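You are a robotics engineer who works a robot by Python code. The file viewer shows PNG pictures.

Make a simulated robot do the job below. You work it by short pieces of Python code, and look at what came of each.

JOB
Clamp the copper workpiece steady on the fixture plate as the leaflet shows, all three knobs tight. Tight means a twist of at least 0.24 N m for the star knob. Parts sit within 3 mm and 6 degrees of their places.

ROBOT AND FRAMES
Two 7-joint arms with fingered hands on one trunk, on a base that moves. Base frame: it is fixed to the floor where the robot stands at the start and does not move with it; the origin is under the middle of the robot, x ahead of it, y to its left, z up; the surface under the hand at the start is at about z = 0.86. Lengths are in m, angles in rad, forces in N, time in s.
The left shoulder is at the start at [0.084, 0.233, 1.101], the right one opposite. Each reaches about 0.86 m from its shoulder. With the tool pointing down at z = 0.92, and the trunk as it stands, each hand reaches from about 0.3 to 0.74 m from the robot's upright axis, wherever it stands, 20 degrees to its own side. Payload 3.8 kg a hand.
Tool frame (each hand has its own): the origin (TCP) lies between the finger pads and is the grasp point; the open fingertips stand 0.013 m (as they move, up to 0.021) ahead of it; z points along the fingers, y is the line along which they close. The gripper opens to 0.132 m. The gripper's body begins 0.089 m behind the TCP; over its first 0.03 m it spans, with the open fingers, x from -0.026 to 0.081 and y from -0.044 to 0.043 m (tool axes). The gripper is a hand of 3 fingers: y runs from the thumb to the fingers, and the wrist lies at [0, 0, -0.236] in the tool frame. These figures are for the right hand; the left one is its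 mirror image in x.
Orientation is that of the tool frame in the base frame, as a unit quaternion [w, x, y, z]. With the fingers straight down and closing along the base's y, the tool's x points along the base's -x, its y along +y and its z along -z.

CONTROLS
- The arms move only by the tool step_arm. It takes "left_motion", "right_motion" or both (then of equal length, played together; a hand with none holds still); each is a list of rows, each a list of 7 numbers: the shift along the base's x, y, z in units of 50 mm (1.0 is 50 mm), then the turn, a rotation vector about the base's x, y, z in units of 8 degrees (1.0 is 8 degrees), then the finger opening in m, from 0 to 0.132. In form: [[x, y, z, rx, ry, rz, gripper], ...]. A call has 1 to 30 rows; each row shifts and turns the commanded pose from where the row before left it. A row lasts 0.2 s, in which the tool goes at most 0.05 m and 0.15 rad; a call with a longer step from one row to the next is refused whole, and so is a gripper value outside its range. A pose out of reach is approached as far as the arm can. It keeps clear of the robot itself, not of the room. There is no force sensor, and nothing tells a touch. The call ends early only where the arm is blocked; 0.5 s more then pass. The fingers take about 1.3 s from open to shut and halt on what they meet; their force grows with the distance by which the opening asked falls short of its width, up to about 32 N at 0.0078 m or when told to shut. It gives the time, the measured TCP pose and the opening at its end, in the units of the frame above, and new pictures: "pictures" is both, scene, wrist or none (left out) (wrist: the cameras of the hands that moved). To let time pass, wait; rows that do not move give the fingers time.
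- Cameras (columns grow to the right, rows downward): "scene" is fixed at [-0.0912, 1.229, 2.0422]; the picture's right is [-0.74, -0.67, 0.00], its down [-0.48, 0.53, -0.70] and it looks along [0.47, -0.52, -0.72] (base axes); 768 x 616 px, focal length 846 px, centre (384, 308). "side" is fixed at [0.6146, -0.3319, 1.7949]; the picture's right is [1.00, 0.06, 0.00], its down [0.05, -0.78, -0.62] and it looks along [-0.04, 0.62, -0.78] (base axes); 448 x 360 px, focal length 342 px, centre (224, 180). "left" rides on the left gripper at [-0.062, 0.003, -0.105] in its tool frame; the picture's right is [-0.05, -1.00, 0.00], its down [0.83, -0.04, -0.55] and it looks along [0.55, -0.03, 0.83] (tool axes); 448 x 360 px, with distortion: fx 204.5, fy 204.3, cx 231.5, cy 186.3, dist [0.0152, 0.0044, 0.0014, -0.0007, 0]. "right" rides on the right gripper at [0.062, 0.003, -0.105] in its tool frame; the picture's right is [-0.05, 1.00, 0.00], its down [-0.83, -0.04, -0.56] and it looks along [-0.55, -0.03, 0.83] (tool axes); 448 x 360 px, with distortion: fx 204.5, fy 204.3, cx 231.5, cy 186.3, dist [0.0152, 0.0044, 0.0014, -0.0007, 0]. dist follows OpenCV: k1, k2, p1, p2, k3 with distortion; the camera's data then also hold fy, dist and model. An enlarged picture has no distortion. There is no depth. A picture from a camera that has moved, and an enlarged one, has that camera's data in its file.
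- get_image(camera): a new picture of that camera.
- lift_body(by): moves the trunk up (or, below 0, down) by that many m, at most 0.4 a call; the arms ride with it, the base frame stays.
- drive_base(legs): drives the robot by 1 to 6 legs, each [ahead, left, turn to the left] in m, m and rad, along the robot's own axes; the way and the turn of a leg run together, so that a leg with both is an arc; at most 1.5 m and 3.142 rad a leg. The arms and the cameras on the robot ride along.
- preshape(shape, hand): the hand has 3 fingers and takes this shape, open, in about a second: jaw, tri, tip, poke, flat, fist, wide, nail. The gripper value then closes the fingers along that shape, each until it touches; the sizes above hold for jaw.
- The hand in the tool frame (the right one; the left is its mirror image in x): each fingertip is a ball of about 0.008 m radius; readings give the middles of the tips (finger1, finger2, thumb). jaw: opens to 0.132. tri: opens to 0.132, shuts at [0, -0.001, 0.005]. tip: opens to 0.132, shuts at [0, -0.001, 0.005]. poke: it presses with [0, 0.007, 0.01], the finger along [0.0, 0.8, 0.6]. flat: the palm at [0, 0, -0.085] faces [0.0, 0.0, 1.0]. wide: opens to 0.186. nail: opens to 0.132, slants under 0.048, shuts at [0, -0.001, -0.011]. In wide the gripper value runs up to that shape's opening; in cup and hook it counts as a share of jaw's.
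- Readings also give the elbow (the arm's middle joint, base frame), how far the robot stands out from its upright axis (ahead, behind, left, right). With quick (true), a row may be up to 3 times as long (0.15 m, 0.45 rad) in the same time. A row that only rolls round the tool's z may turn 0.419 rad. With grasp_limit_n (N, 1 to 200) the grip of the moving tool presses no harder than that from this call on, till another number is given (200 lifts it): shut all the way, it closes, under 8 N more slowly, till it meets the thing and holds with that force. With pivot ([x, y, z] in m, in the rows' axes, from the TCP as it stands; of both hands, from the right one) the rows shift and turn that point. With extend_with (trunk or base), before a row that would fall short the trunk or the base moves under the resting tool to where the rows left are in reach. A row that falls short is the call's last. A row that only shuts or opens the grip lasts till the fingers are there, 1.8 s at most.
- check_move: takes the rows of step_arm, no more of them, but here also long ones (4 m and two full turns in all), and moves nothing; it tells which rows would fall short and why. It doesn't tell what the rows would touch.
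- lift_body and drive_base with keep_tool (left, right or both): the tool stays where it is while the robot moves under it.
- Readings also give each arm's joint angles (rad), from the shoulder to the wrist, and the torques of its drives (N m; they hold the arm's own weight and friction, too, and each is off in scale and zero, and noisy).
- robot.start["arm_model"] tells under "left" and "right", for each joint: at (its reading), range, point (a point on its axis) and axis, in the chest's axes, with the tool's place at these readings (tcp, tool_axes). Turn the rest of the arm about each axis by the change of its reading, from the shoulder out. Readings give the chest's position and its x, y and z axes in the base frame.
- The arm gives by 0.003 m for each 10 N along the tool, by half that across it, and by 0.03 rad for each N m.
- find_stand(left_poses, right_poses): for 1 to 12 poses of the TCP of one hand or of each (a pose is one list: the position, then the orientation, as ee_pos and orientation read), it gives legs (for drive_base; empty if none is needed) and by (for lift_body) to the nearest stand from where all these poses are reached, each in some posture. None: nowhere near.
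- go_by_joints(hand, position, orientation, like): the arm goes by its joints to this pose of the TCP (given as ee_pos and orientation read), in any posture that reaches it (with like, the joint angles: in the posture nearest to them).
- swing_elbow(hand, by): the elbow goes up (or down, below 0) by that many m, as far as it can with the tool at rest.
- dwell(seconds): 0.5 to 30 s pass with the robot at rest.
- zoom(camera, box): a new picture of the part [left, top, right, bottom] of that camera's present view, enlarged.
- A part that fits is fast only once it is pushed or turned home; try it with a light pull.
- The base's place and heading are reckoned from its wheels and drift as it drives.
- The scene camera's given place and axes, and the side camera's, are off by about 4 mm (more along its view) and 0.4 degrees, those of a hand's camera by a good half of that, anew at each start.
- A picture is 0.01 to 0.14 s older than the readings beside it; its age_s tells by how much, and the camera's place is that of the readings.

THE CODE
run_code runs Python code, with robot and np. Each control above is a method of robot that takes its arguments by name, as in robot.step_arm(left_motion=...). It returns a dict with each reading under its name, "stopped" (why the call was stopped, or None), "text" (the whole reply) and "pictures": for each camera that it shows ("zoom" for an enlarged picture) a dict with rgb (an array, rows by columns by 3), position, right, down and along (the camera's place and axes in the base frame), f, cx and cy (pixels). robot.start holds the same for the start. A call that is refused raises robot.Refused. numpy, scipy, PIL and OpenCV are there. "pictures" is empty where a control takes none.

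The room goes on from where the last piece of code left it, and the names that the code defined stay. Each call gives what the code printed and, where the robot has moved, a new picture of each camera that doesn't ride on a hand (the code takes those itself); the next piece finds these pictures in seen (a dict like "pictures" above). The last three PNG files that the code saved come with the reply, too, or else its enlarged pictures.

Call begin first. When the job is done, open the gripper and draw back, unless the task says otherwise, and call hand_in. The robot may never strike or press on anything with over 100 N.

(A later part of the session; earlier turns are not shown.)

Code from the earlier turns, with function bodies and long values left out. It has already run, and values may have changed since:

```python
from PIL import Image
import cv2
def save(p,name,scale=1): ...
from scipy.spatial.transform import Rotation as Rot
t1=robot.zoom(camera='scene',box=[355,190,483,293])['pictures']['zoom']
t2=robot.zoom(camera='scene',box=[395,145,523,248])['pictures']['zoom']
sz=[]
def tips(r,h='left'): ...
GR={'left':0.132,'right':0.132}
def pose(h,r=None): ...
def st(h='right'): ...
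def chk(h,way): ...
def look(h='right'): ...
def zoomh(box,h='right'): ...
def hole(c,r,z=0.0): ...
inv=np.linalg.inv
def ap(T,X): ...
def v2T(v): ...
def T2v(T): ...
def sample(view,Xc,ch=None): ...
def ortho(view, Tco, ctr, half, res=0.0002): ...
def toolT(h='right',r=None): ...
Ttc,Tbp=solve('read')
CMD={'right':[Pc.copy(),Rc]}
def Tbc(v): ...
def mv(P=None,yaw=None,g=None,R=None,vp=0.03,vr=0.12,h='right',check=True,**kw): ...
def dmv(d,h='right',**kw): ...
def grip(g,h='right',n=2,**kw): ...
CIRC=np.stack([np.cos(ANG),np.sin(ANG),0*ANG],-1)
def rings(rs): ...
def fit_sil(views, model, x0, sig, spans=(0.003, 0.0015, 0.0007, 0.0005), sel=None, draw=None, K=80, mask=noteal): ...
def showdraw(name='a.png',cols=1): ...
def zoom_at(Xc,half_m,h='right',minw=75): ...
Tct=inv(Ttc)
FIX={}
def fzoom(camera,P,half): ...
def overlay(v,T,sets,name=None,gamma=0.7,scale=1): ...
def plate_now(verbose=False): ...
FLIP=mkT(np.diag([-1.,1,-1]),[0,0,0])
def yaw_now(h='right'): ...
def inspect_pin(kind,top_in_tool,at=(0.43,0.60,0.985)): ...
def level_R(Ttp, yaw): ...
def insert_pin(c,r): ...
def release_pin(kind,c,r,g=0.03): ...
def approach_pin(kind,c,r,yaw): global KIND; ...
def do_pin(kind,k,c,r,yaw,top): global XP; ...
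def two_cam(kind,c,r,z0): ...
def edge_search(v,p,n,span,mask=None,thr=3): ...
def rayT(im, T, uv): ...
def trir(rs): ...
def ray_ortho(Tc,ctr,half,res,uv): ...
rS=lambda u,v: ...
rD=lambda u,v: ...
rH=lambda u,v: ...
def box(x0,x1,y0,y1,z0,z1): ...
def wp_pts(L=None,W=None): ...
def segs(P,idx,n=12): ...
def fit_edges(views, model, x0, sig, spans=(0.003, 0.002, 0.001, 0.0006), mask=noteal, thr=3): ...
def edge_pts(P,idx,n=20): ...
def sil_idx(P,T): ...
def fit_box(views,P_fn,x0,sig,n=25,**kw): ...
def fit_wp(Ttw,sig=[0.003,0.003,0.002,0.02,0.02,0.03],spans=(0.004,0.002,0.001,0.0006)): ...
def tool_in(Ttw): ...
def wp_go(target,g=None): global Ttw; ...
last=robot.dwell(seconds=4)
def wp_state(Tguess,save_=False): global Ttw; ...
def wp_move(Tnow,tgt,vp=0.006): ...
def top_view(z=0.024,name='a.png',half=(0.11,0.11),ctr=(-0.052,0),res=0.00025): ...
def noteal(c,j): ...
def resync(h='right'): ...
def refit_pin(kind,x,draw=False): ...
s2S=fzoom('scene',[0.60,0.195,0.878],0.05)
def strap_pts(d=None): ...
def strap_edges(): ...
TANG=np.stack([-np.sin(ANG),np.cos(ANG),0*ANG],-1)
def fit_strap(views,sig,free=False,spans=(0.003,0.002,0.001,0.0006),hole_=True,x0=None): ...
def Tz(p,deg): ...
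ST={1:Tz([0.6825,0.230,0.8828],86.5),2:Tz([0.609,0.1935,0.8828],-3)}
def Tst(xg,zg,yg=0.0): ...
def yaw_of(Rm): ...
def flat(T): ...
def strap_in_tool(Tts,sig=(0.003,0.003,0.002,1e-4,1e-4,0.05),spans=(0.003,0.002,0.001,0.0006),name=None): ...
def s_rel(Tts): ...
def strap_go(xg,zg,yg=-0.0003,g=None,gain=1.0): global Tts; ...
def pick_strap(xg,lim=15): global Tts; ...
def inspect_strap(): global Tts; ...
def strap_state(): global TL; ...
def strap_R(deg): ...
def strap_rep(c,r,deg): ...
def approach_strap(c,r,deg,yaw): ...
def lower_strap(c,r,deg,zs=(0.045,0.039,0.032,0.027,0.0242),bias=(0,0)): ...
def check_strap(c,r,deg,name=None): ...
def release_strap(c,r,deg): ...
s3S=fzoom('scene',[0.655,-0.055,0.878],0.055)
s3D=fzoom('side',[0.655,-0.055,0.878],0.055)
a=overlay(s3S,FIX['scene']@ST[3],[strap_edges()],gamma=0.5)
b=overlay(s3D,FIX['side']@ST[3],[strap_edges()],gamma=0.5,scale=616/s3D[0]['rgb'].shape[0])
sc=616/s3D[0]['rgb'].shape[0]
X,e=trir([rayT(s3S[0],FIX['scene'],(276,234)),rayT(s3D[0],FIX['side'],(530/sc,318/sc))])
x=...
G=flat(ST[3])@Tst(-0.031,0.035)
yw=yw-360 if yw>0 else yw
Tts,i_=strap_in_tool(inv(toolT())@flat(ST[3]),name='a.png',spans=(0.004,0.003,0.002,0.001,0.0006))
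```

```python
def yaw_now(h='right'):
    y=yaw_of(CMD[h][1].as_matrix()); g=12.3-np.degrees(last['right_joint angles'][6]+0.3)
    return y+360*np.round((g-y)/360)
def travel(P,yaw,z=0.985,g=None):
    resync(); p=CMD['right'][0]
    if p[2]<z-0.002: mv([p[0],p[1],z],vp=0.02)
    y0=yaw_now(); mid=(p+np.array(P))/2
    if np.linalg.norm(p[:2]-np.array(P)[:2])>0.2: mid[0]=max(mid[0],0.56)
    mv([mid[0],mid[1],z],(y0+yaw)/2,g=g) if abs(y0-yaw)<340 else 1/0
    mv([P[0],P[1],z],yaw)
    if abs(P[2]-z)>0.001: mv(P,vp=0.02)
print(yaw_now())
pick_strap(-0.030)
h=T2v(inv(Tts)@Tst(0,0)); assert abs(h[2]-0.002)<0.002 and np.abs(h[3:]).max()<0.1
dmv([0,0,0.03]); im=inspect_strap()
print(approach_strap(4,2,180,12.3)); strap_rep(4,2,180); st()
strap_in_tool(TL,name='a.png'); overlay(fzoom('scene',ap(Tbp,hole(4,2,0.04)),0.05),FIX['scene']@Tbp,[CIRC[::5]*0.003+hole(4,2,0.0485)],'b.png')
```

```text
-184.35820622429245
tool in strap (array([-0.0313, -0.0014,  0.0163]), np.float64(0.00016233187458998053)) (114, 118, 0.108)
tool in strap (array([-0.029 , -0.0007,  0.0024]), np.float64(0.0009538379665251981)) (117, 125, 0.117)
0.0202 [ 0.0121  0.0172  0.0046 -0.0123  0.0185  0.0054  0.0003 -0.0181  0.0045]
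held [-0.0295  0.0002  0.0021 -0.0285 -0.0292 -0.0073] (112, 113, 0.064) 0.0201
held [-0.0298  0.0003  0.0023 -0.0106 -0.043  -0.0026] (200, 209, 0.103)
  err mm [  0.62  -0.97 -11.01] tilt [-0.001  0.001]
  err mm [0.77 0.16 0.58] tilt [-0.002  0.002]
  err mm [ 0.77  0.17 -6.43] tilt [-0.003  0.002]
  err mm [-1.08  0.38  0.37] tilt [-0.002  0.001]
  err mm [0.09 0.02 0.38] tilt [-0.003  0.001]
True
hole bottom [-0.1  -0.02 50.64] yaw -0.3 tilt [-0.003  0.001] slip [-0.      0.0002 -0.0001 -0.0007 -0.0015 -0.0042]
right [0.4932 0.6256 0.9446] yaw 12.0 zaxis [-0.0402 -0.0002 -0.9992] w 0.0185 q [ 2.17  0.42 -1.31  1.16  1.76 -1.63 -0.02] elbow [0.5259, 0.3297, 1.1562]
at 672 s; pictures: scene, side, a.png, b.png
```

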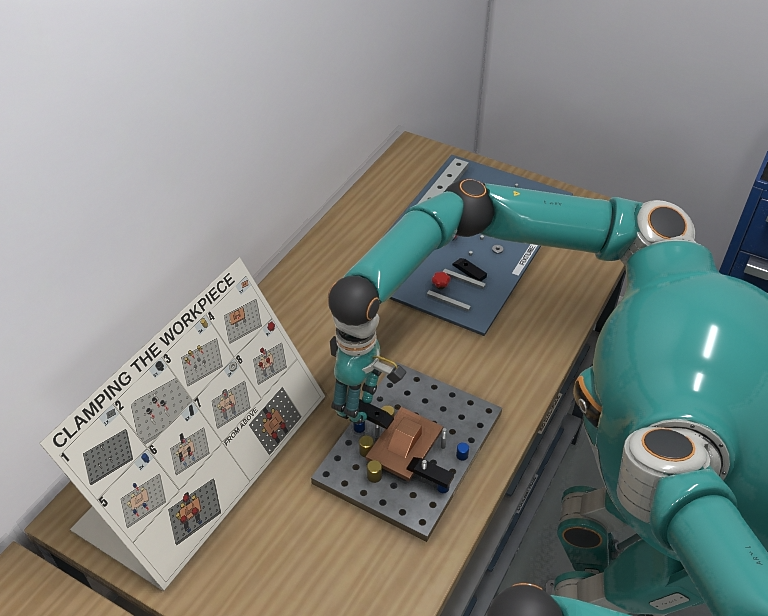

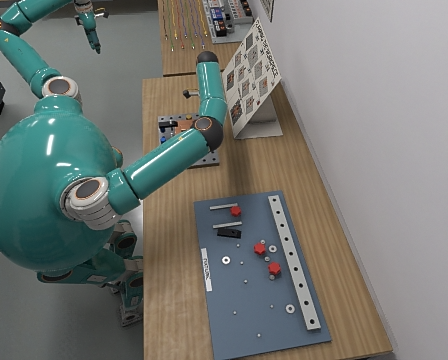

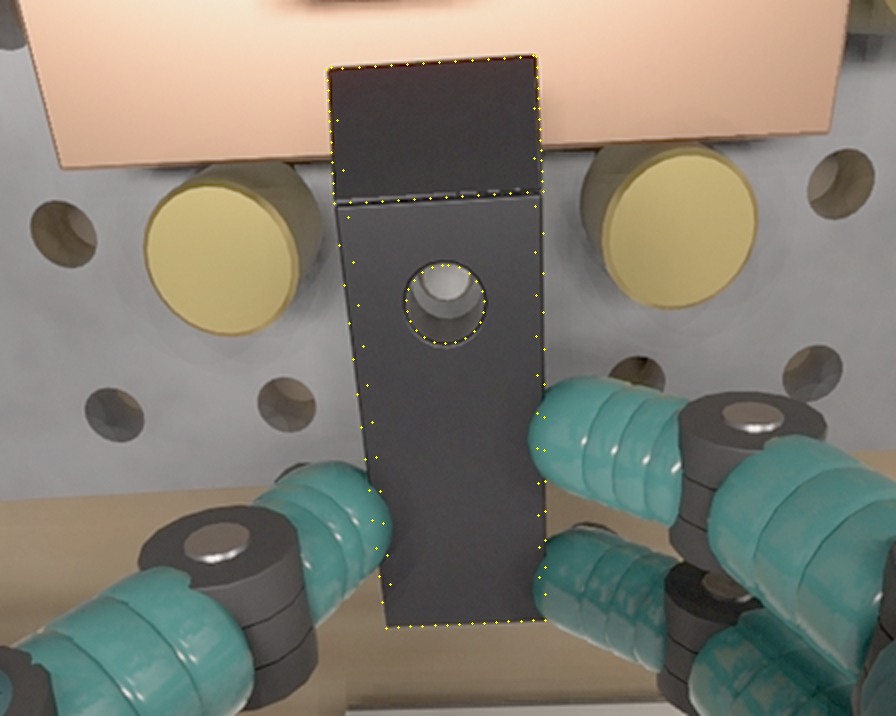

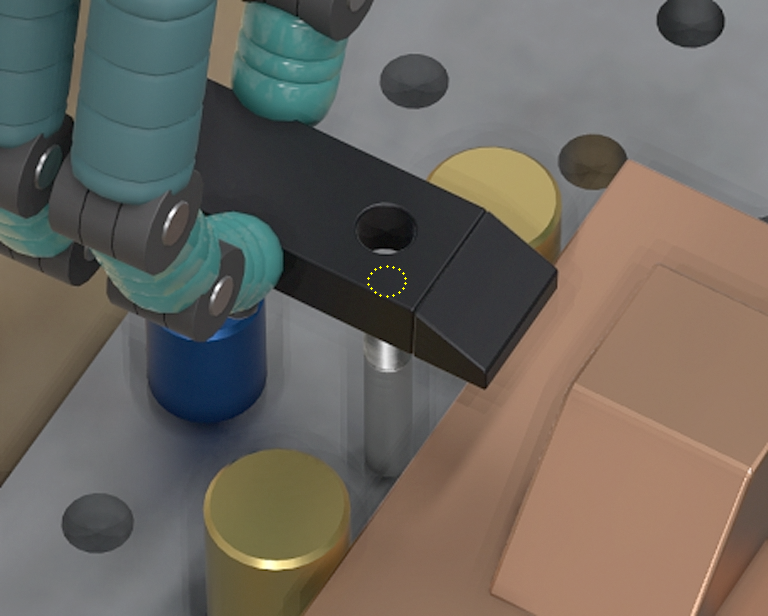

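```python
def release_strap(c,r,deg,gs=(0.018,0.023,0.028,0.036)):
    dmv([0,0,-0.0005],vp=0.002)
    for g in gs: grip(g,n=2)
    dmv([0,0,0.02],vp=0.006); mv([*CMD['right'][0][:2],0.99]); check_strap(c,r,deg,'b.png')
if lower_strap(4,2,180): release_strap(4,2,180,gs=(0.018,0.023,0.027,0.032))
else: strap_in_tool(TL,name='a.png')
```

```text
hole bottom [-0.1  -0.02 50.66] yaw -0.3 tilt [-0.002  0.001] slip [-0.      0.0002 -0.     -0.0008 -0.0018 -0.0041]
hole bottom [ 0.65  0.6  44.97] yaw -0.3 tilt [-0.001  0.001] slip [-0.      0.0002 -0.     -0.0006 -0.0025 -0.0046]
hole bottom [ 0.7  -0.2  40.33] yaw -0.3 tilt [ 0.015 -0.01 ] slip [-0.0001  0.0002  0.0004 -0.0117 -0.0185 -0.0044]
hole bottom [ 0.71 -0.44 31.55] yaw -0.2 tilt [0.001 0.002] slip [ 0.      0.0001  0.0001 -0.0002 -0.0048 -0.0025]
hole bottom [ 0.14  0.09 26.4 ] yaw -0.2 tilt [-0.004  0.002] slip [-0.      0.0001 -0.     -0.0001 -0.0003 -0.0023]
hole bottom [ 0.17  0.27 24.21] yaw -0.2 tilt [0.007 0.002] slip [-0.      0.0001  0.0003 -0.0001 -0.011  -0.0017]
strap (4, 2) off mm [-0.23 -0.38  0.14] rot deg [-0.1  0.1  0.2] (185, 186, 0.092)
at 681 s; pictures: scene, side, b.png
```

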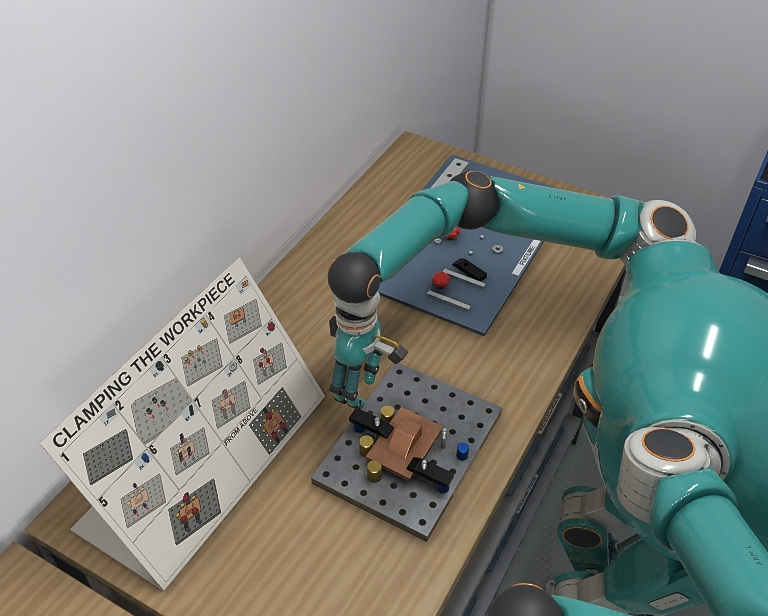

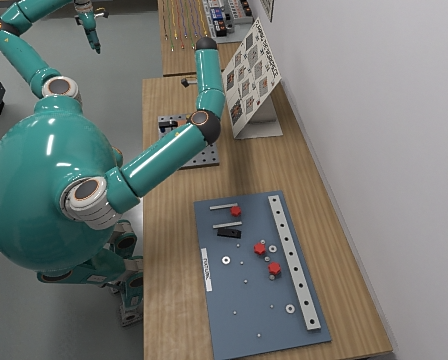

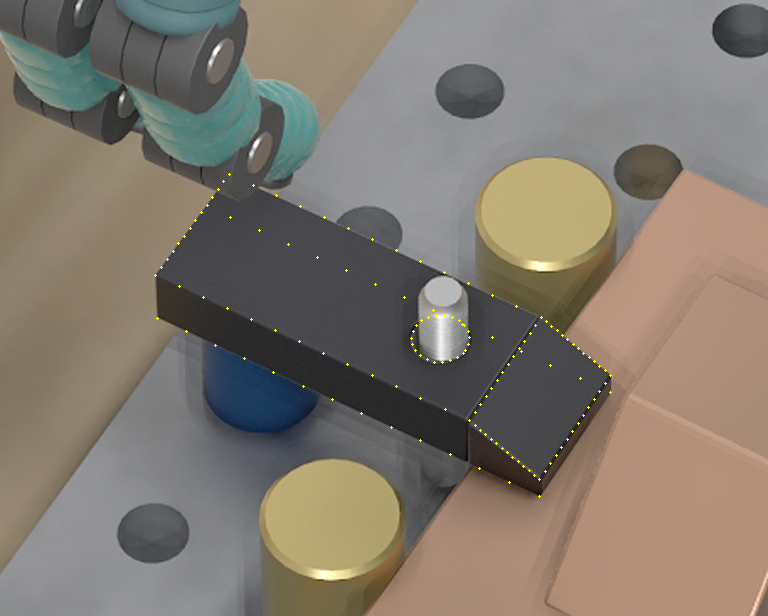

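```python
G=flat(ST[2])@Tst(-0.012,0.04); yw=yaw_of(G)-360; travel([G[0,3],G[1,3],1.0],-90,z=1.0,g=0.05); print(chk('right',[((G[0,3],G[1,3],1.0),yw),(G[:3,3]-[0,0,0.04],yw)]))
mv(yaw=yw); mv(G[:3,3],vp=0.02); st()
Tts,i_=strap_in_tool(inv(toolT())@flat(ST[2]),spans=(0.004,0.003,0.002,0.001,0.0006)); print(s_rel(Tts),i_)
vh=[zoomh([112,20,336,200])]
im=ortho(vh,Tct@Tts,[0,0,-0.004],(0.06,0.07),0.00015); im=(255*(im/255)**0.6).astype(np.uint8).copy()
for t in np.arange(-0.06,0.061,0.01):
    cv2.line(im,(0,int((0.06-t)/0.00015)),(12,int((0.06-t)/0.00015)),(255,255,0),1); cv2.line(im,(int((0.07-t)/0.00015),0),(int((0.07-t)/0.00015),12),(255,255,0),1)
Image.fromarray(im).save('a.png')
print(trir([rayT(s2S[0],FIX['scene'],(101,317)),rayT(sz[0],FIX['side'],(277,190))]),trir([rayT(s2S[0],FIX['scene'],(577,540)),rayT(sz[0],FIX['side'],(107,213))]))
```

```text
every row is in reach
right fingertips at the last pose, as now bent (base frame): [[0.608, 0.16, 0.875], [0.584, 0.162, 0.876], [0.601, 0.228, 0.876]]
right [0.5979 0.1941 0.9247] yaw 175.2 zaxis [-0.0018  0.0041 -1.    ] w 0.048 q [ 1.91  1.83 -1.36  2.21  1.83 -1.47  3.  ] elbow [0.5039, -0.088, 1.1813]
(array([-0.012 ,  0.0007,  0.0413]), np.float64(-0.00946741671893706)) (85, 112, 0.12)
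(array([0.6322, 0.2316, 0.8838]), array([0.0012, 0.0012])) (array([0.5457, 0.2164, 0.8781]), array([0.0001, 0.0001]))
at 691 s; pictures: scene, side, a.png
```

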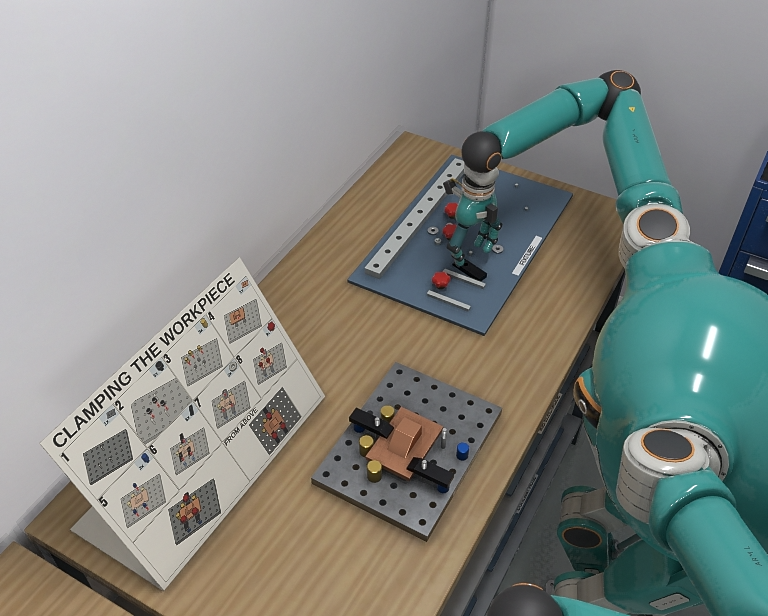

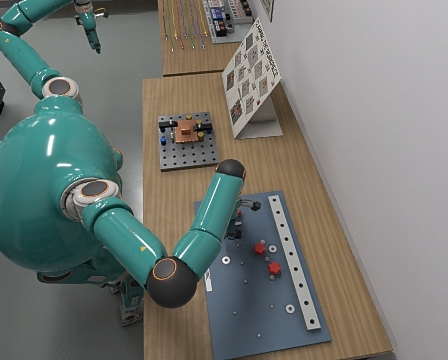

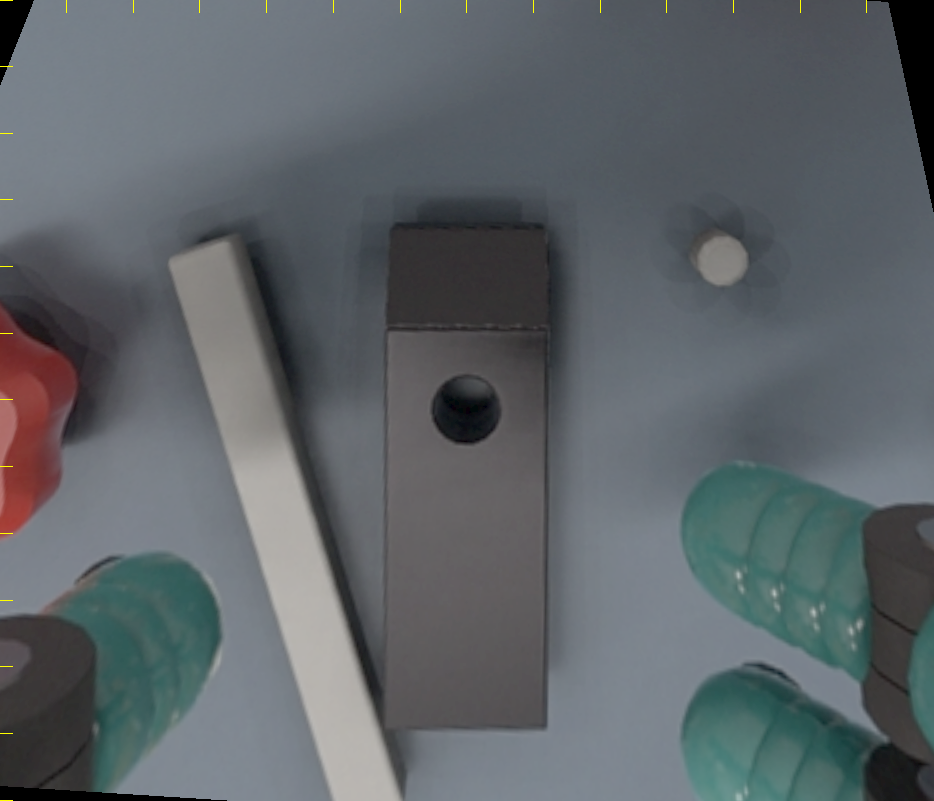

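```python
mv(yaw=-180); grip(0.044,n=2); Tts,i_=strap_in_tool(inv(toolT())@flat(ST[2]))
def strap_go2(xg,zg,yg):
    global Tts
    p,a=s_rel(Tts); d=np.array([xg,yg,zg])-p; Rb=(toolT()@Tts)[:3,:3]
    dmv(Rb@d,vp=0.006); Tn=inv(Tts); Tn[:3,3]+=d; Tts,i_=strap_in_tool(inv(Tn)); print('tool in strap',s_rel(Tts),i_,'thumb',ap(inv(Tts),tips(last,'right')[2]))
strap_go2(-0.016,0.02,-0.0095); strap_go2(-0.016,0.009,-0.0095)
Rb=flat(ST[2])[:3,:3]
dmv(Rb@[0,-0.008,0],vp=0.003); dmv(Rb@[0,-0.002,-0.0025],vp=0.002); save(look(),'b.png',1.5)
dmv(Rb@[0,-0.012,0],vp=0.003); dmv(Rb@[0,0.003,0],vp=0.003); dmv([0,0,0.03],vp=0.01)
vh=[zoomh([112,20,336,200])]; Tb2=flat(ST[2])
im=ortho(vh,inv(Tbc(vh))@Tb2,[0,-0.01,0],(0.06,0.07),0.0002); Image.fromarray((255*(im/255)**0.6).astype(np.uint8)).save('a.png')
```

```text
tool in strap (array([-0.0153, -0.0095,  0.0198]), np.float64(0.07485492371448571)) (92, 113, 0.123) thumb [-0.0181  0.021   0.0158]
tool in strap (array([-0.0165, -0.0078,  0.0091]), np.float64(0.07078554924442425)) (103, 118, 0.137) thumb [-0.0191  0.0227  0.005 ]
at 699 s; pictures: scene, side, b.png, a.png
```

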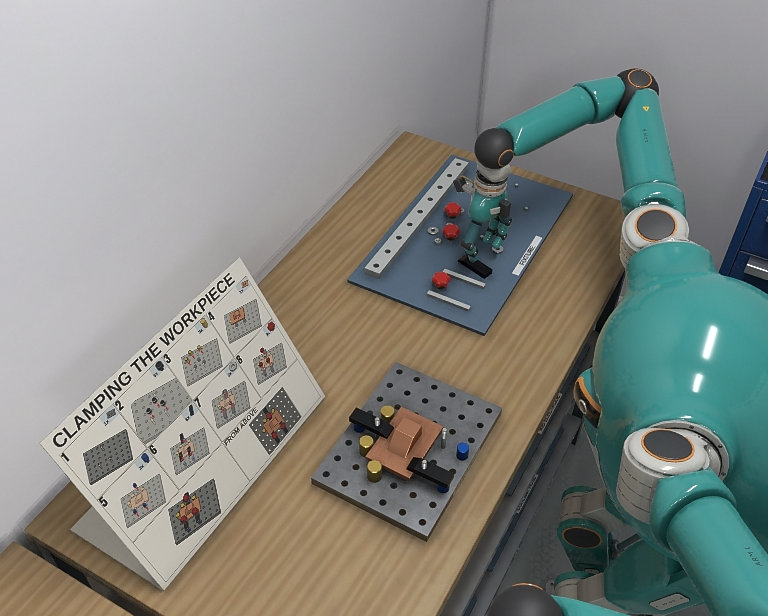

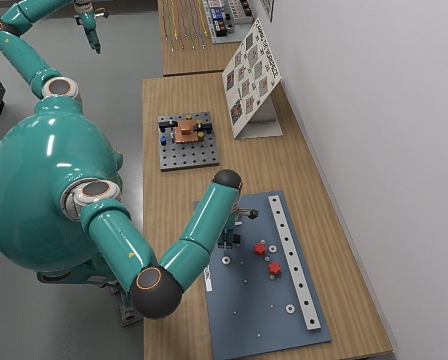

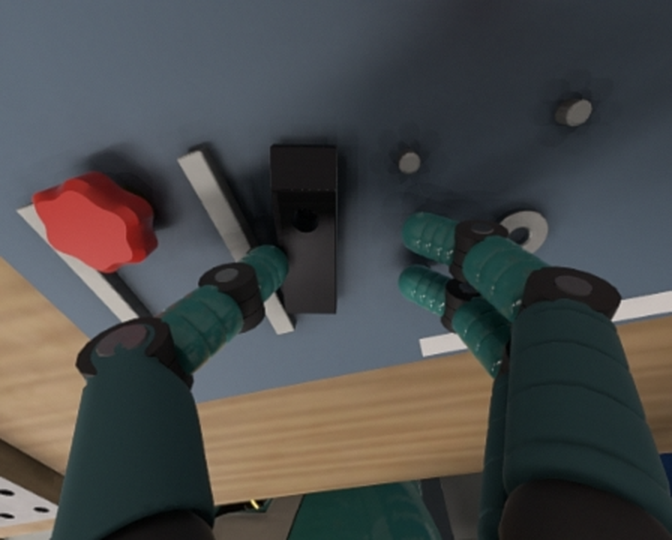

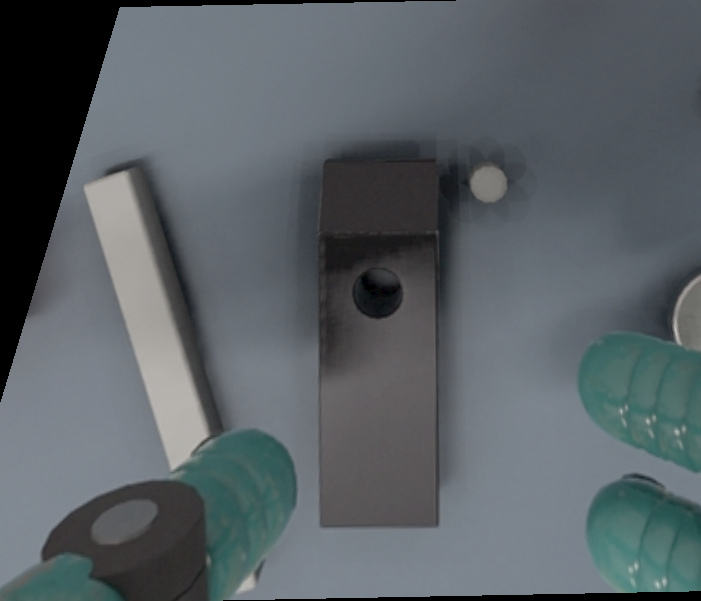

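```python
ST[2]=flat(ST[2])@Tz([0.0015,-0.0157,0],0)
mv(yaw=-182); grip(0.033,n=2)
Tts,i_=strap_in_tool(inv(toolT())@ST[2]); print(s_rel(Tts),i_)
strap_go2(-0.02,0.018,-0.001); strap_go2(-0.02,0.012,-0.001); p,a=s_rel(Tts); assert abs(p[1]+0.001)<0.002
strap_go2(-0.02,0.0022,-0.001)
p,a=s_rel(Tts)
if abs(p[2]-0.002)>0.0008: strap_go2(-0.02,0.002,-0.001)
grip(0.028,n=2); grip(0.0,grasp_limit_n=15); print(last['right_gripper_width'],tips(last,'right').ravel())
dmv([0,0,0.015],vp=0.004)
Tts,i_=strap_in_tool(Tts,sig=(0.003,0.003,0.002,0.03,0.03,0.05),name='a.png'); h=T2v(inv(Tts)@Tst(0,0)); print('held',h,i_,last['right_gripper_width'])
assert abs(h[2]-0.002)<0.002 and np.abs(h[3:]).max()<0.1
dmv([0,0,0.03]); im=inspect_strap()
print(approach_strap(5,5,0,192.3)); strap_rep(5,5,0); st()
strap_in_tool(TL,name='a.png')
```

```text
(array([-0.0159, -0.0113,  0.0369]), np.float64(0.031858306838068146)) (82, 100, 0.082)
tool in strap (array([-0.0208, -0.001 ,  0.018 ]), np.float64(0.03584299836534934)) (96, 113, 0.135) thumb [-0.0224  0.0243  0.0145]
tool in strap (array([-0.0195, -0.0007,  0.0118]), np.float64(0.03078501372634365)) (98, 124, 0.137) thumb [-0.021   0.0245  0.0082]
tool in strap (array([-0.0201, -0.0015,  0.002 ]), np.float64(0.031111592723515245)) (93, 118, 0.099) thumb [-0.0216  0.0238 -0.0015]
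0.0205 [ 0.0119  0.0184  0.0053 -0.0123  0.0176  0.0054 -0.0002 -0.0179  0.0029]
held [-0.0198  0.0003  0.0017 -0.0352 -0.0119  0.0167] (101, 112, 0.101) 0.0204
held [-0.0202 -0.      0.0019 -0.0018 -0.0294  0.0105] (188, 191, 0.096)
  err mm [  1.18  -0.52 -10.16] tilt [0.002 0.001]
  err mm [ 0.   -0.83 -0.61] tilt [0.    0.001]
  err mm [ 0.01 -0.83 -7.57] tilt [0.001 0.001]
  err mm [-0.11  0.54  0.13] tilt [0.    0.001]
True
hole bottom [ 0.11 -0.54 50.89] yaw 0.0 tilt [-0.001  0.001] slip [ 0.0001  0.0002  0.0002 -0.0007 -0.0074 -0.0011]
right [0.3489 0.5582 0.9446] yaw -167.1 zaxis [ 0.0219  0.0025 -0.9998] w 0.0206 q [ 2.12  0.41 -1.16  1.76  1.69 -1.71 -2.58] elbow [0.5323, 0.33, 1.1354]
at 724 s; pictures: scene, side, a.png
```

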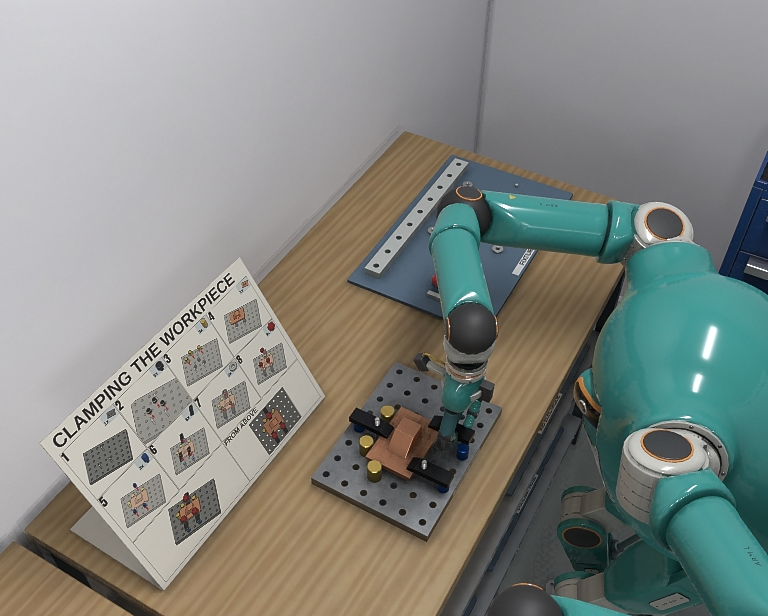

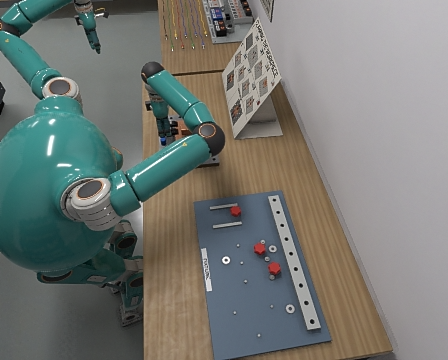

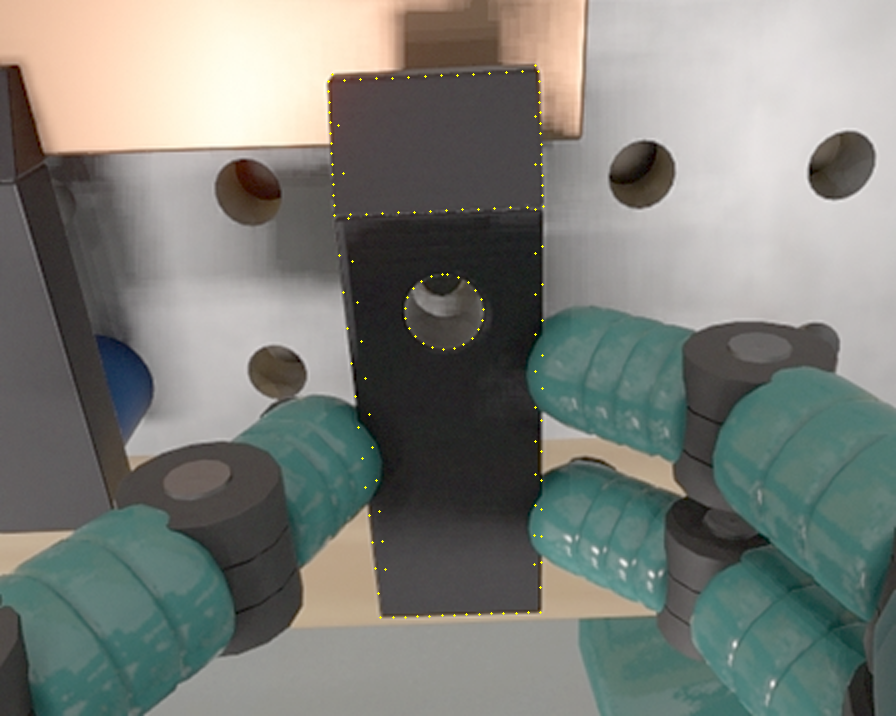

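```python
if lower_strap(5,5,0,bias=(0,0.3)): release_strap(5,5,0)
else: strap_in_tool(TL,name='a.png')
```

```text
hole bottom [ 0.1  -0.54 50.88] yaw 0.0 tilt [-0.001  0.001] slip [ 0.0001  0.0002  0.0002 -0.0004 -0.0072 -0.001 ]
hole bottom [-0.28  0.57 44.86] yaw 0.1 tilt [-0.     0.001] slip [ 0.0002  0.0002  0.0003 -0.0005 -0.0069 -0.0009]
hole bottom [ 0.04  0.57 38.94] yaw 0.1 tilt [0.001 0.001] slip [ 0.0002  0.0002  0.0002 -0.0008 -0.0058 -0.0006]
hole bottom [-0.01  0.64 32.45] yaw 0.1 tilt [-0.014  0.001] slip [-0.0001  0.0002  0.0006 -0.0002 -0.0202 -0.0012]
hole bottom [ 0.01  0.66 26.33] yaw 0.2 tilt [-0.002  0.012] slip [ 0.0001  0.0002  0.0003 -0.0112 -0.0079  0.0004]
hole bottom [ 0.03  0.72 25.15] yaw 0.0 tilt [-0.013  0.001] slip [-0.      0.0001  0.0006 -0.0006 -0.0196 -0.0019]
strap (5, 5) off mm [ 0.51 -0.2   0.08] rot deg [ 0.6  0.1 -0. ] (181, 187, 0.1)
at 733 s; pictures: scene, side, b.png
```

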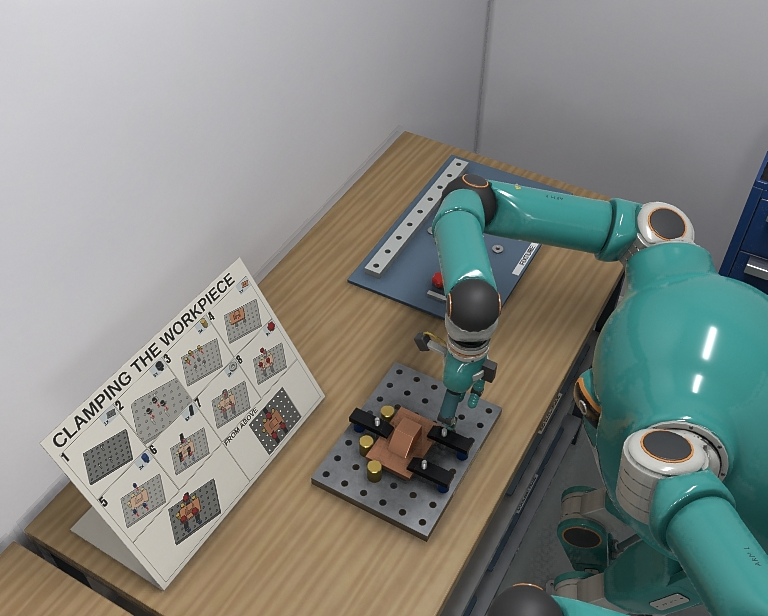

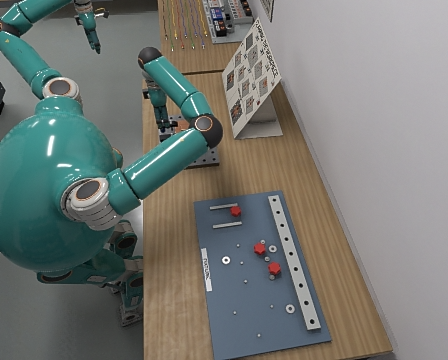

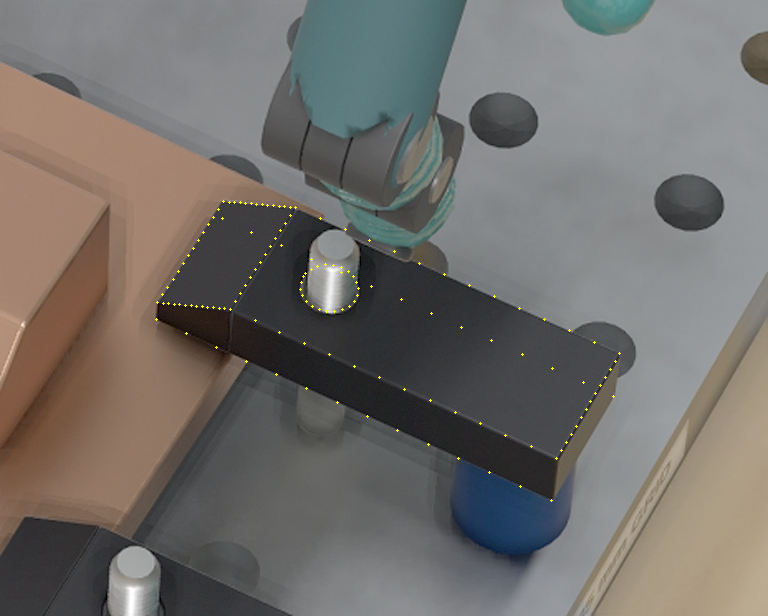

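```python
travel([0.52,0.42,0.99],-55,z=0.99,g=0.06)
last=robot.preshape(shape='nail',hand='right'); GR['right']=0.132; print(last['text'][-300:])
grip(0.033,n=4); print(last['right_gripper_width'],tips(last,'right'))
def side_grid(name,xf=(0.0,-0.012),yr=0.04,z0=-0.02,z1=0.04,res=0.0001):
    P=pose('right')[0]; fS=fzoom('scene',P+[0,0,0.008],0.04); Tf=FIX['scene']@toolT()@FLIP
    ys=np.arange(-yr,yr,res); zz=np.arange(z1,z0,-res); Y,Z=np.meshgrid(ys,zz); out=[]
    for x_ in xf:
        im=np.nan_to_num(sample(fS,ap(Tf,np.stack([0*Y+x_,Y,Z],-1)))); im=(255*(im/255)**0.6).astype(np.uint8).copy()
        for y in np.arange(-0.04,0.041,0.01): cv2.line(im,(int((y+yr)/res),0),(int((y+yr)/res),999),(255,255,0) if abs(y)<1e-6 else (220,220,220),1)
        for z in np.arange(-0.01,0.041,0.01): cv2.line(im,(0,int((z1-z)/res)),(999,int((z1-z)/res)),(255,255,0) if abs(z)<1e-6 else (220,220,220),1)
        out.append(im)
    n=len(ys)//2; Image.fromarray(np.hstack([out[0][:,:n],out[1][:,n:]])).save(name)
side_grid('a.png')
vh=zoom_at(ap(Tct,[0,0,-0.008]),0.03); overlay(vh,Tct,[CIRC[::3]*0.0115+[0,0,-0.005]],'b.png',scale=2)
WD=[0.0115,0.005,0.0045]
def washer_model(x,vi,T=None):
    R=Rot.from_rotvec([x[3],x[4],0]).as_matrix(); r=x[5] if len(x)>5 else WD[0]; ri=x[6] if len(x)>6 else WD[2]
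    return np.vstack([CIRC[::2]*r,CIRC[::4]*ri])@R.T+x[:3],np.vstack([TANG[::2],TANG[::4]])@R.T
WA={}
for k,P_ in {1:[0.729,0.149,0.876],2:[0.770,-0.023,0.876],3:[0.579,0.112,0.876]}.items():
    a=fzoom('scene',P_,0.04); b=fzoom('side',P_,0.04); WA[k]=(a,b)
Image.fromarray(np.hstack([cv2.resize(WA[k][j][0]['rgb'],(384,308)) for k in (1,2,3) for j in (0,1)]).reshape(308,3,768,3).transpose(1,0,2,3).reshape(924,768,3)).save('c.png')
```

```text
6]
right_elbow: [0.575, 0.1255, 1.2347]
trunk travel left (down, up): [-0.388, 0.094]
robot x, y, heading: [0.0871, 0.2863, 0.529]
stands out: [0.525, 0.28, 0.618, 0.45]
chest position: [0.1205, 0.3061, 1.0892]
chest axes: [[0.7784, 0.4589, -0.4285], [-0.5079, 0.8614, 0.0], [0.3691, 0.2176, 0.9036]]
0.0331 [[ 0.012   0.0241 -0.0111]
 [-0.0114  0.0246 -0.0109]
 [-0.0008 -0.025  -0.0115]]
at 746 s; pictures: scene, side, a.png, b.png, c.png
```

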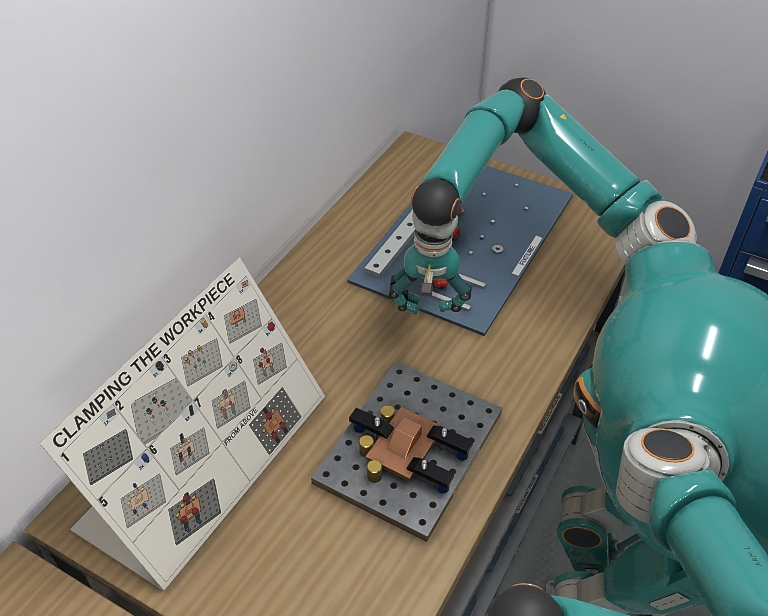

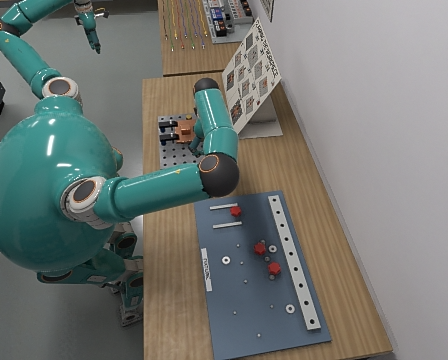

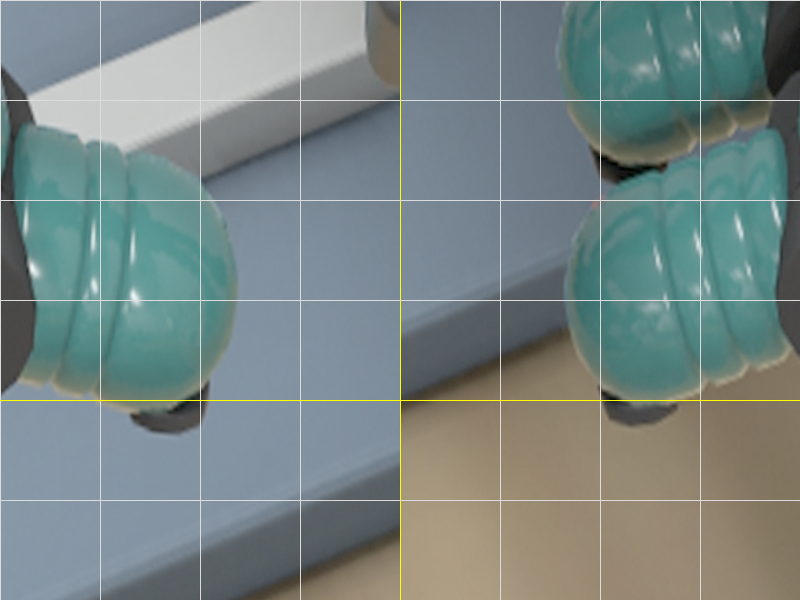

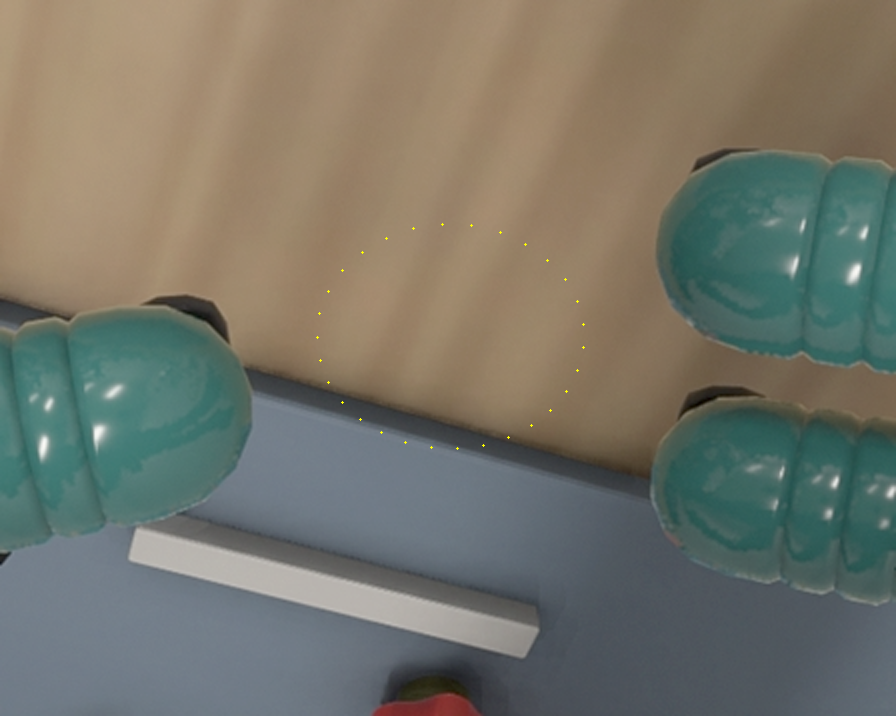

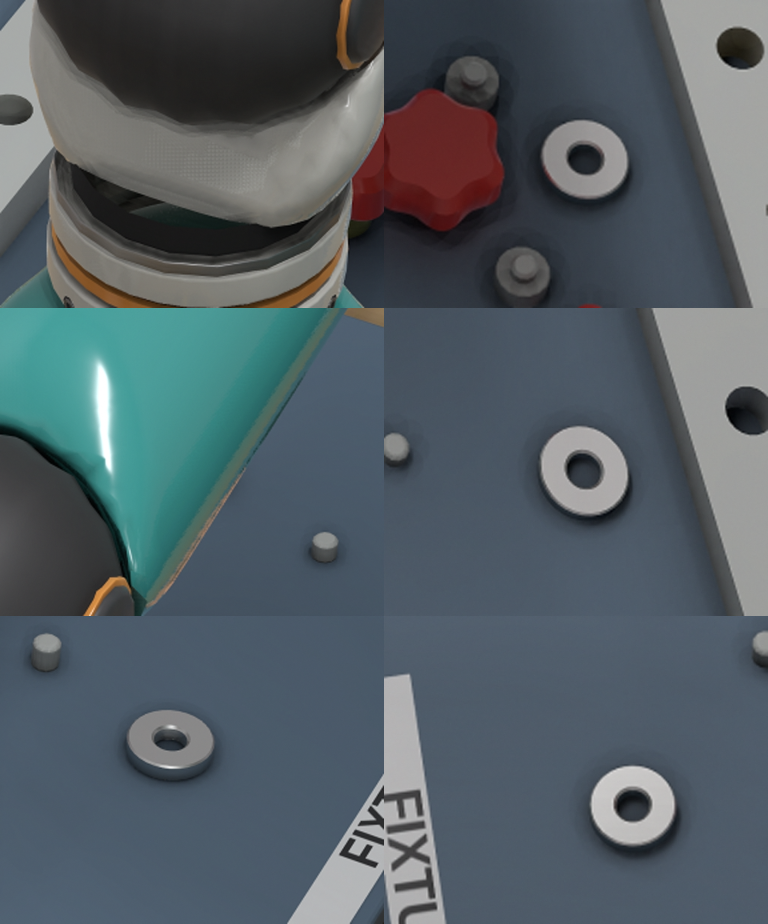

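```python
def wcyl(x): return [rings([(0,x[3]-0.0005),(-0.0005,x[3]),(-x[4],x[3])])+x[:3]]
X,e=trir([rayT(WA[3][0][0],FIX['scene'],(171*2,(739-616)*2)),rayT(WA[3][1][0],FIX['side'],((633-384)*WA[3][1][0]['rgb'].shape[1]/384,(805-616)*WA[3][1][0]['rgb'].shape[0]/308))]); print(X,e)
vws=[(WA[3][0],FIX['scene']),(WA[3][1],FIX['side'])]
x,i_=fit_sil(vws,wcyl,list(X)+[0.0115,0.005],[0.002]*5,spans=(0.001,0.0006),draw=True); print(x,i_)
WP={3:np.r_[X[:2],0.876]}
X,e=trir([rayT(t1,FIX['scene'],(701/1.5,359/1.5)),rayT(sz[3],FIX['side'],(584-448,413-360))]); print(X,e); WP[1]=X
X,e=trir([rayT(t2,FIX['scene'],(653/1.5,352/1.5)),rayT(sz[5],FIX['side'],(659-448,862-720))]); print(X,e); WP[2]=X
travel(WP[3]+[0,0,0.03],-60,z=0.99); st()
def ring_fit(views,P,sig,spans=(0.002,0.001,0.0006),free=False):
    x0=list(P)+[0,0]+([WD[0]-0.0004,WD[2]] if free else [])
    return fit_edges(views,washer_model,x0,list(sig)+([0.001,0.001] if free else []),spans=spans,thr=2)
vh=zoom_at(ap(Tct@inv(toolT()),WP[3]),0.025)
x,i_=ring_fit([(vh,inv(Tbc(vh)))],WP[3],[0.003,0.003,1e-5,1e-5,1e-5],spans=(0.003,0.002,0.001,0.0006),free=True); print(x,i_)
overlay(vh,inv(Tbc(vh)),[washer_model(x,0)[0]],'b.png',scale=2); showdraw()
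```

```text
[0.5931 0.1047 0.8755] [0.0001 0.0001]
[0.593  0.1048 0.8764 0.0111 0.006 ] (119, 125, 0.071)
[0.729  0.1493 0.876 ] [0.0001 0.0001]
[ 0.7705 -0.023   0.8758] [0.0003 0.0003]
right [0.5944 0.1062 0.9056] yaw -60.4 zaxis [-0.0027 -0.0007 -1.    ] w 0.0331 q [ 2.12  2.1  -1.7   2.26  1.78 -1.44  0.58] elbow [0.4355, -0.1458, 1.1751]
[ 0.5953  0.1057  0.876  -0.     -0.      0.0113  0.0043] (59, 66, 0.08)
at 750 s; pictures: scene, side, b.png, a.png
```

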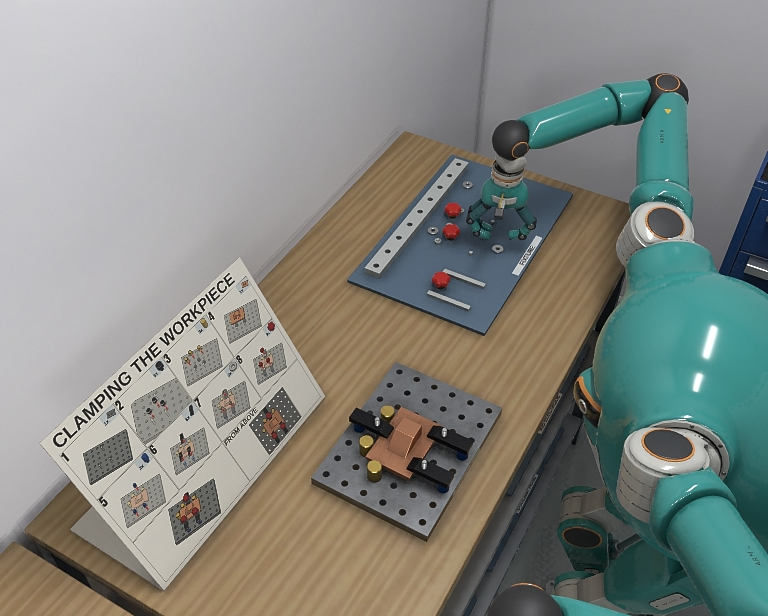

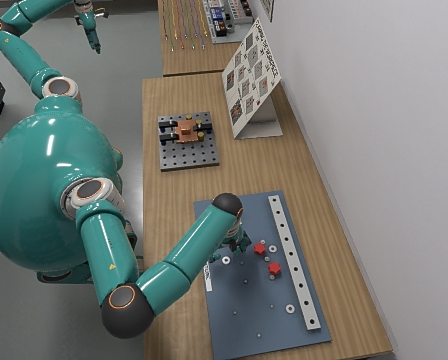

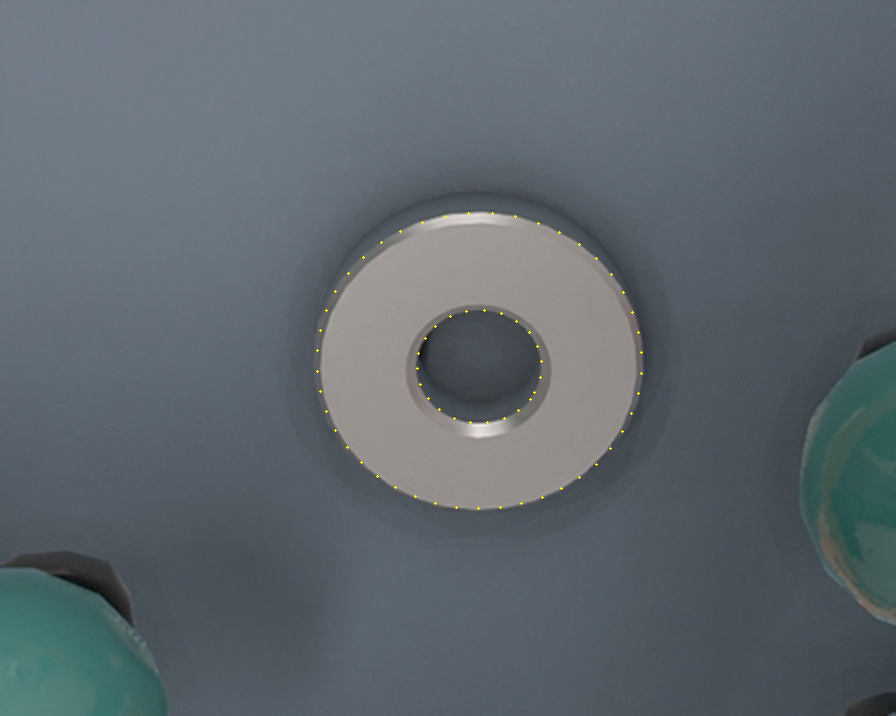

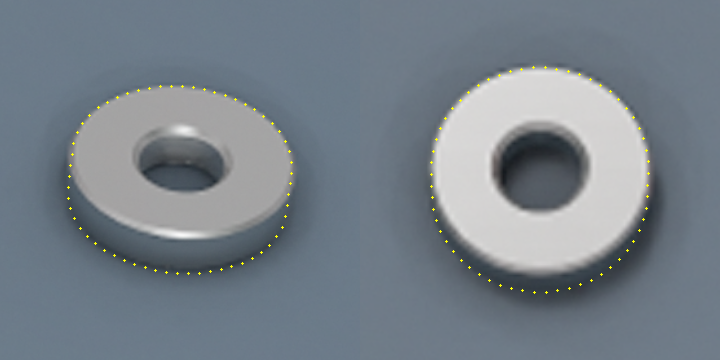

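```python
WD=[0.0113,0.005,0.0043]
def washer_in_tool(Xu,sig=(0.003,0.003,0.002,1e-5,1e-5),spans=(0.002,0.001,0.0006),name=None,tilt=(0,0)):
    vh=zoom_at(ap(Tct@FLIP,Xu),0.025)
    x,i_=fit_edges([(vh,Tct@FLIP)],washer_model,list(Xu)+list(tilt),sig,spans=spans,thr=2)
    if name: overlay(vh,Tct@FLIP,[washer_model(x,0)[0]],name,scale=2,gamma=0.6)
    return x,i_
def up_of(P): return ap(inv(toolT()@FLIP),P)
def wash_go(x,tgt,vp=0.008):
    d=x[:3]-np.array(tgt); dmv((toolT()@FLIP)[:3,:3]@d,vp=vp)
    x,i_=washer_in_tool(np.array(tgt),sig=(0.003,0.003,0.0005,1e-5,1e-5),spans=(0.0025,0.001,0.0006)); print('washer in tool',x[:3],i_,'by reading z',up_of([*pose('right')[0][:2],0.876])[2].round(4),tips(last,'right')[:,2]); return x
mv(yaw=-52)
x,i_=washer_in_tool(up_of([0.5953,0.1057,0.876]),sig=(0.003,0.003,0.0003,1e-5,1e-5)); print(x,i_)
x=wash_go(x,[-0.0003,0.001,-0.008]); x=wash_go(x,[-0.0003,0.001,0.002]); x=wash_go(x,[-0.0003,0.001,0.0055],vp=0.002)
washer_in_tool(x[:3],name='b.png'); overlay(fzoom('scene',WP[3]+[0,0,0.005],0.035),FIX['scene'],[],'a.png',gamma=0.6)
```

```text
[ 0.0009  0.0007 -0.0297 -0.     -0.    ] (58, 64, 0.081)
washer in tool [-0.0004  0.0005 -0.009 ] (60, 63, 0.069) by reading z -0.0088 [-0.0111 -0.0109 -0.0115]
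washer in tool [0.0005 0.0012 0.0022] (57, 64, 0.086) by reading z 0.0012 [-0.0111 -0.0109 -0.0115]
washer in tool [-0.0013  0.0011  0.0051] (56, 63, 0.075) by reading z 0.0047 [-0.0111 -0.0109 -0.0115]
at 754 s; pictures: scene, side, b.png, a.png
```

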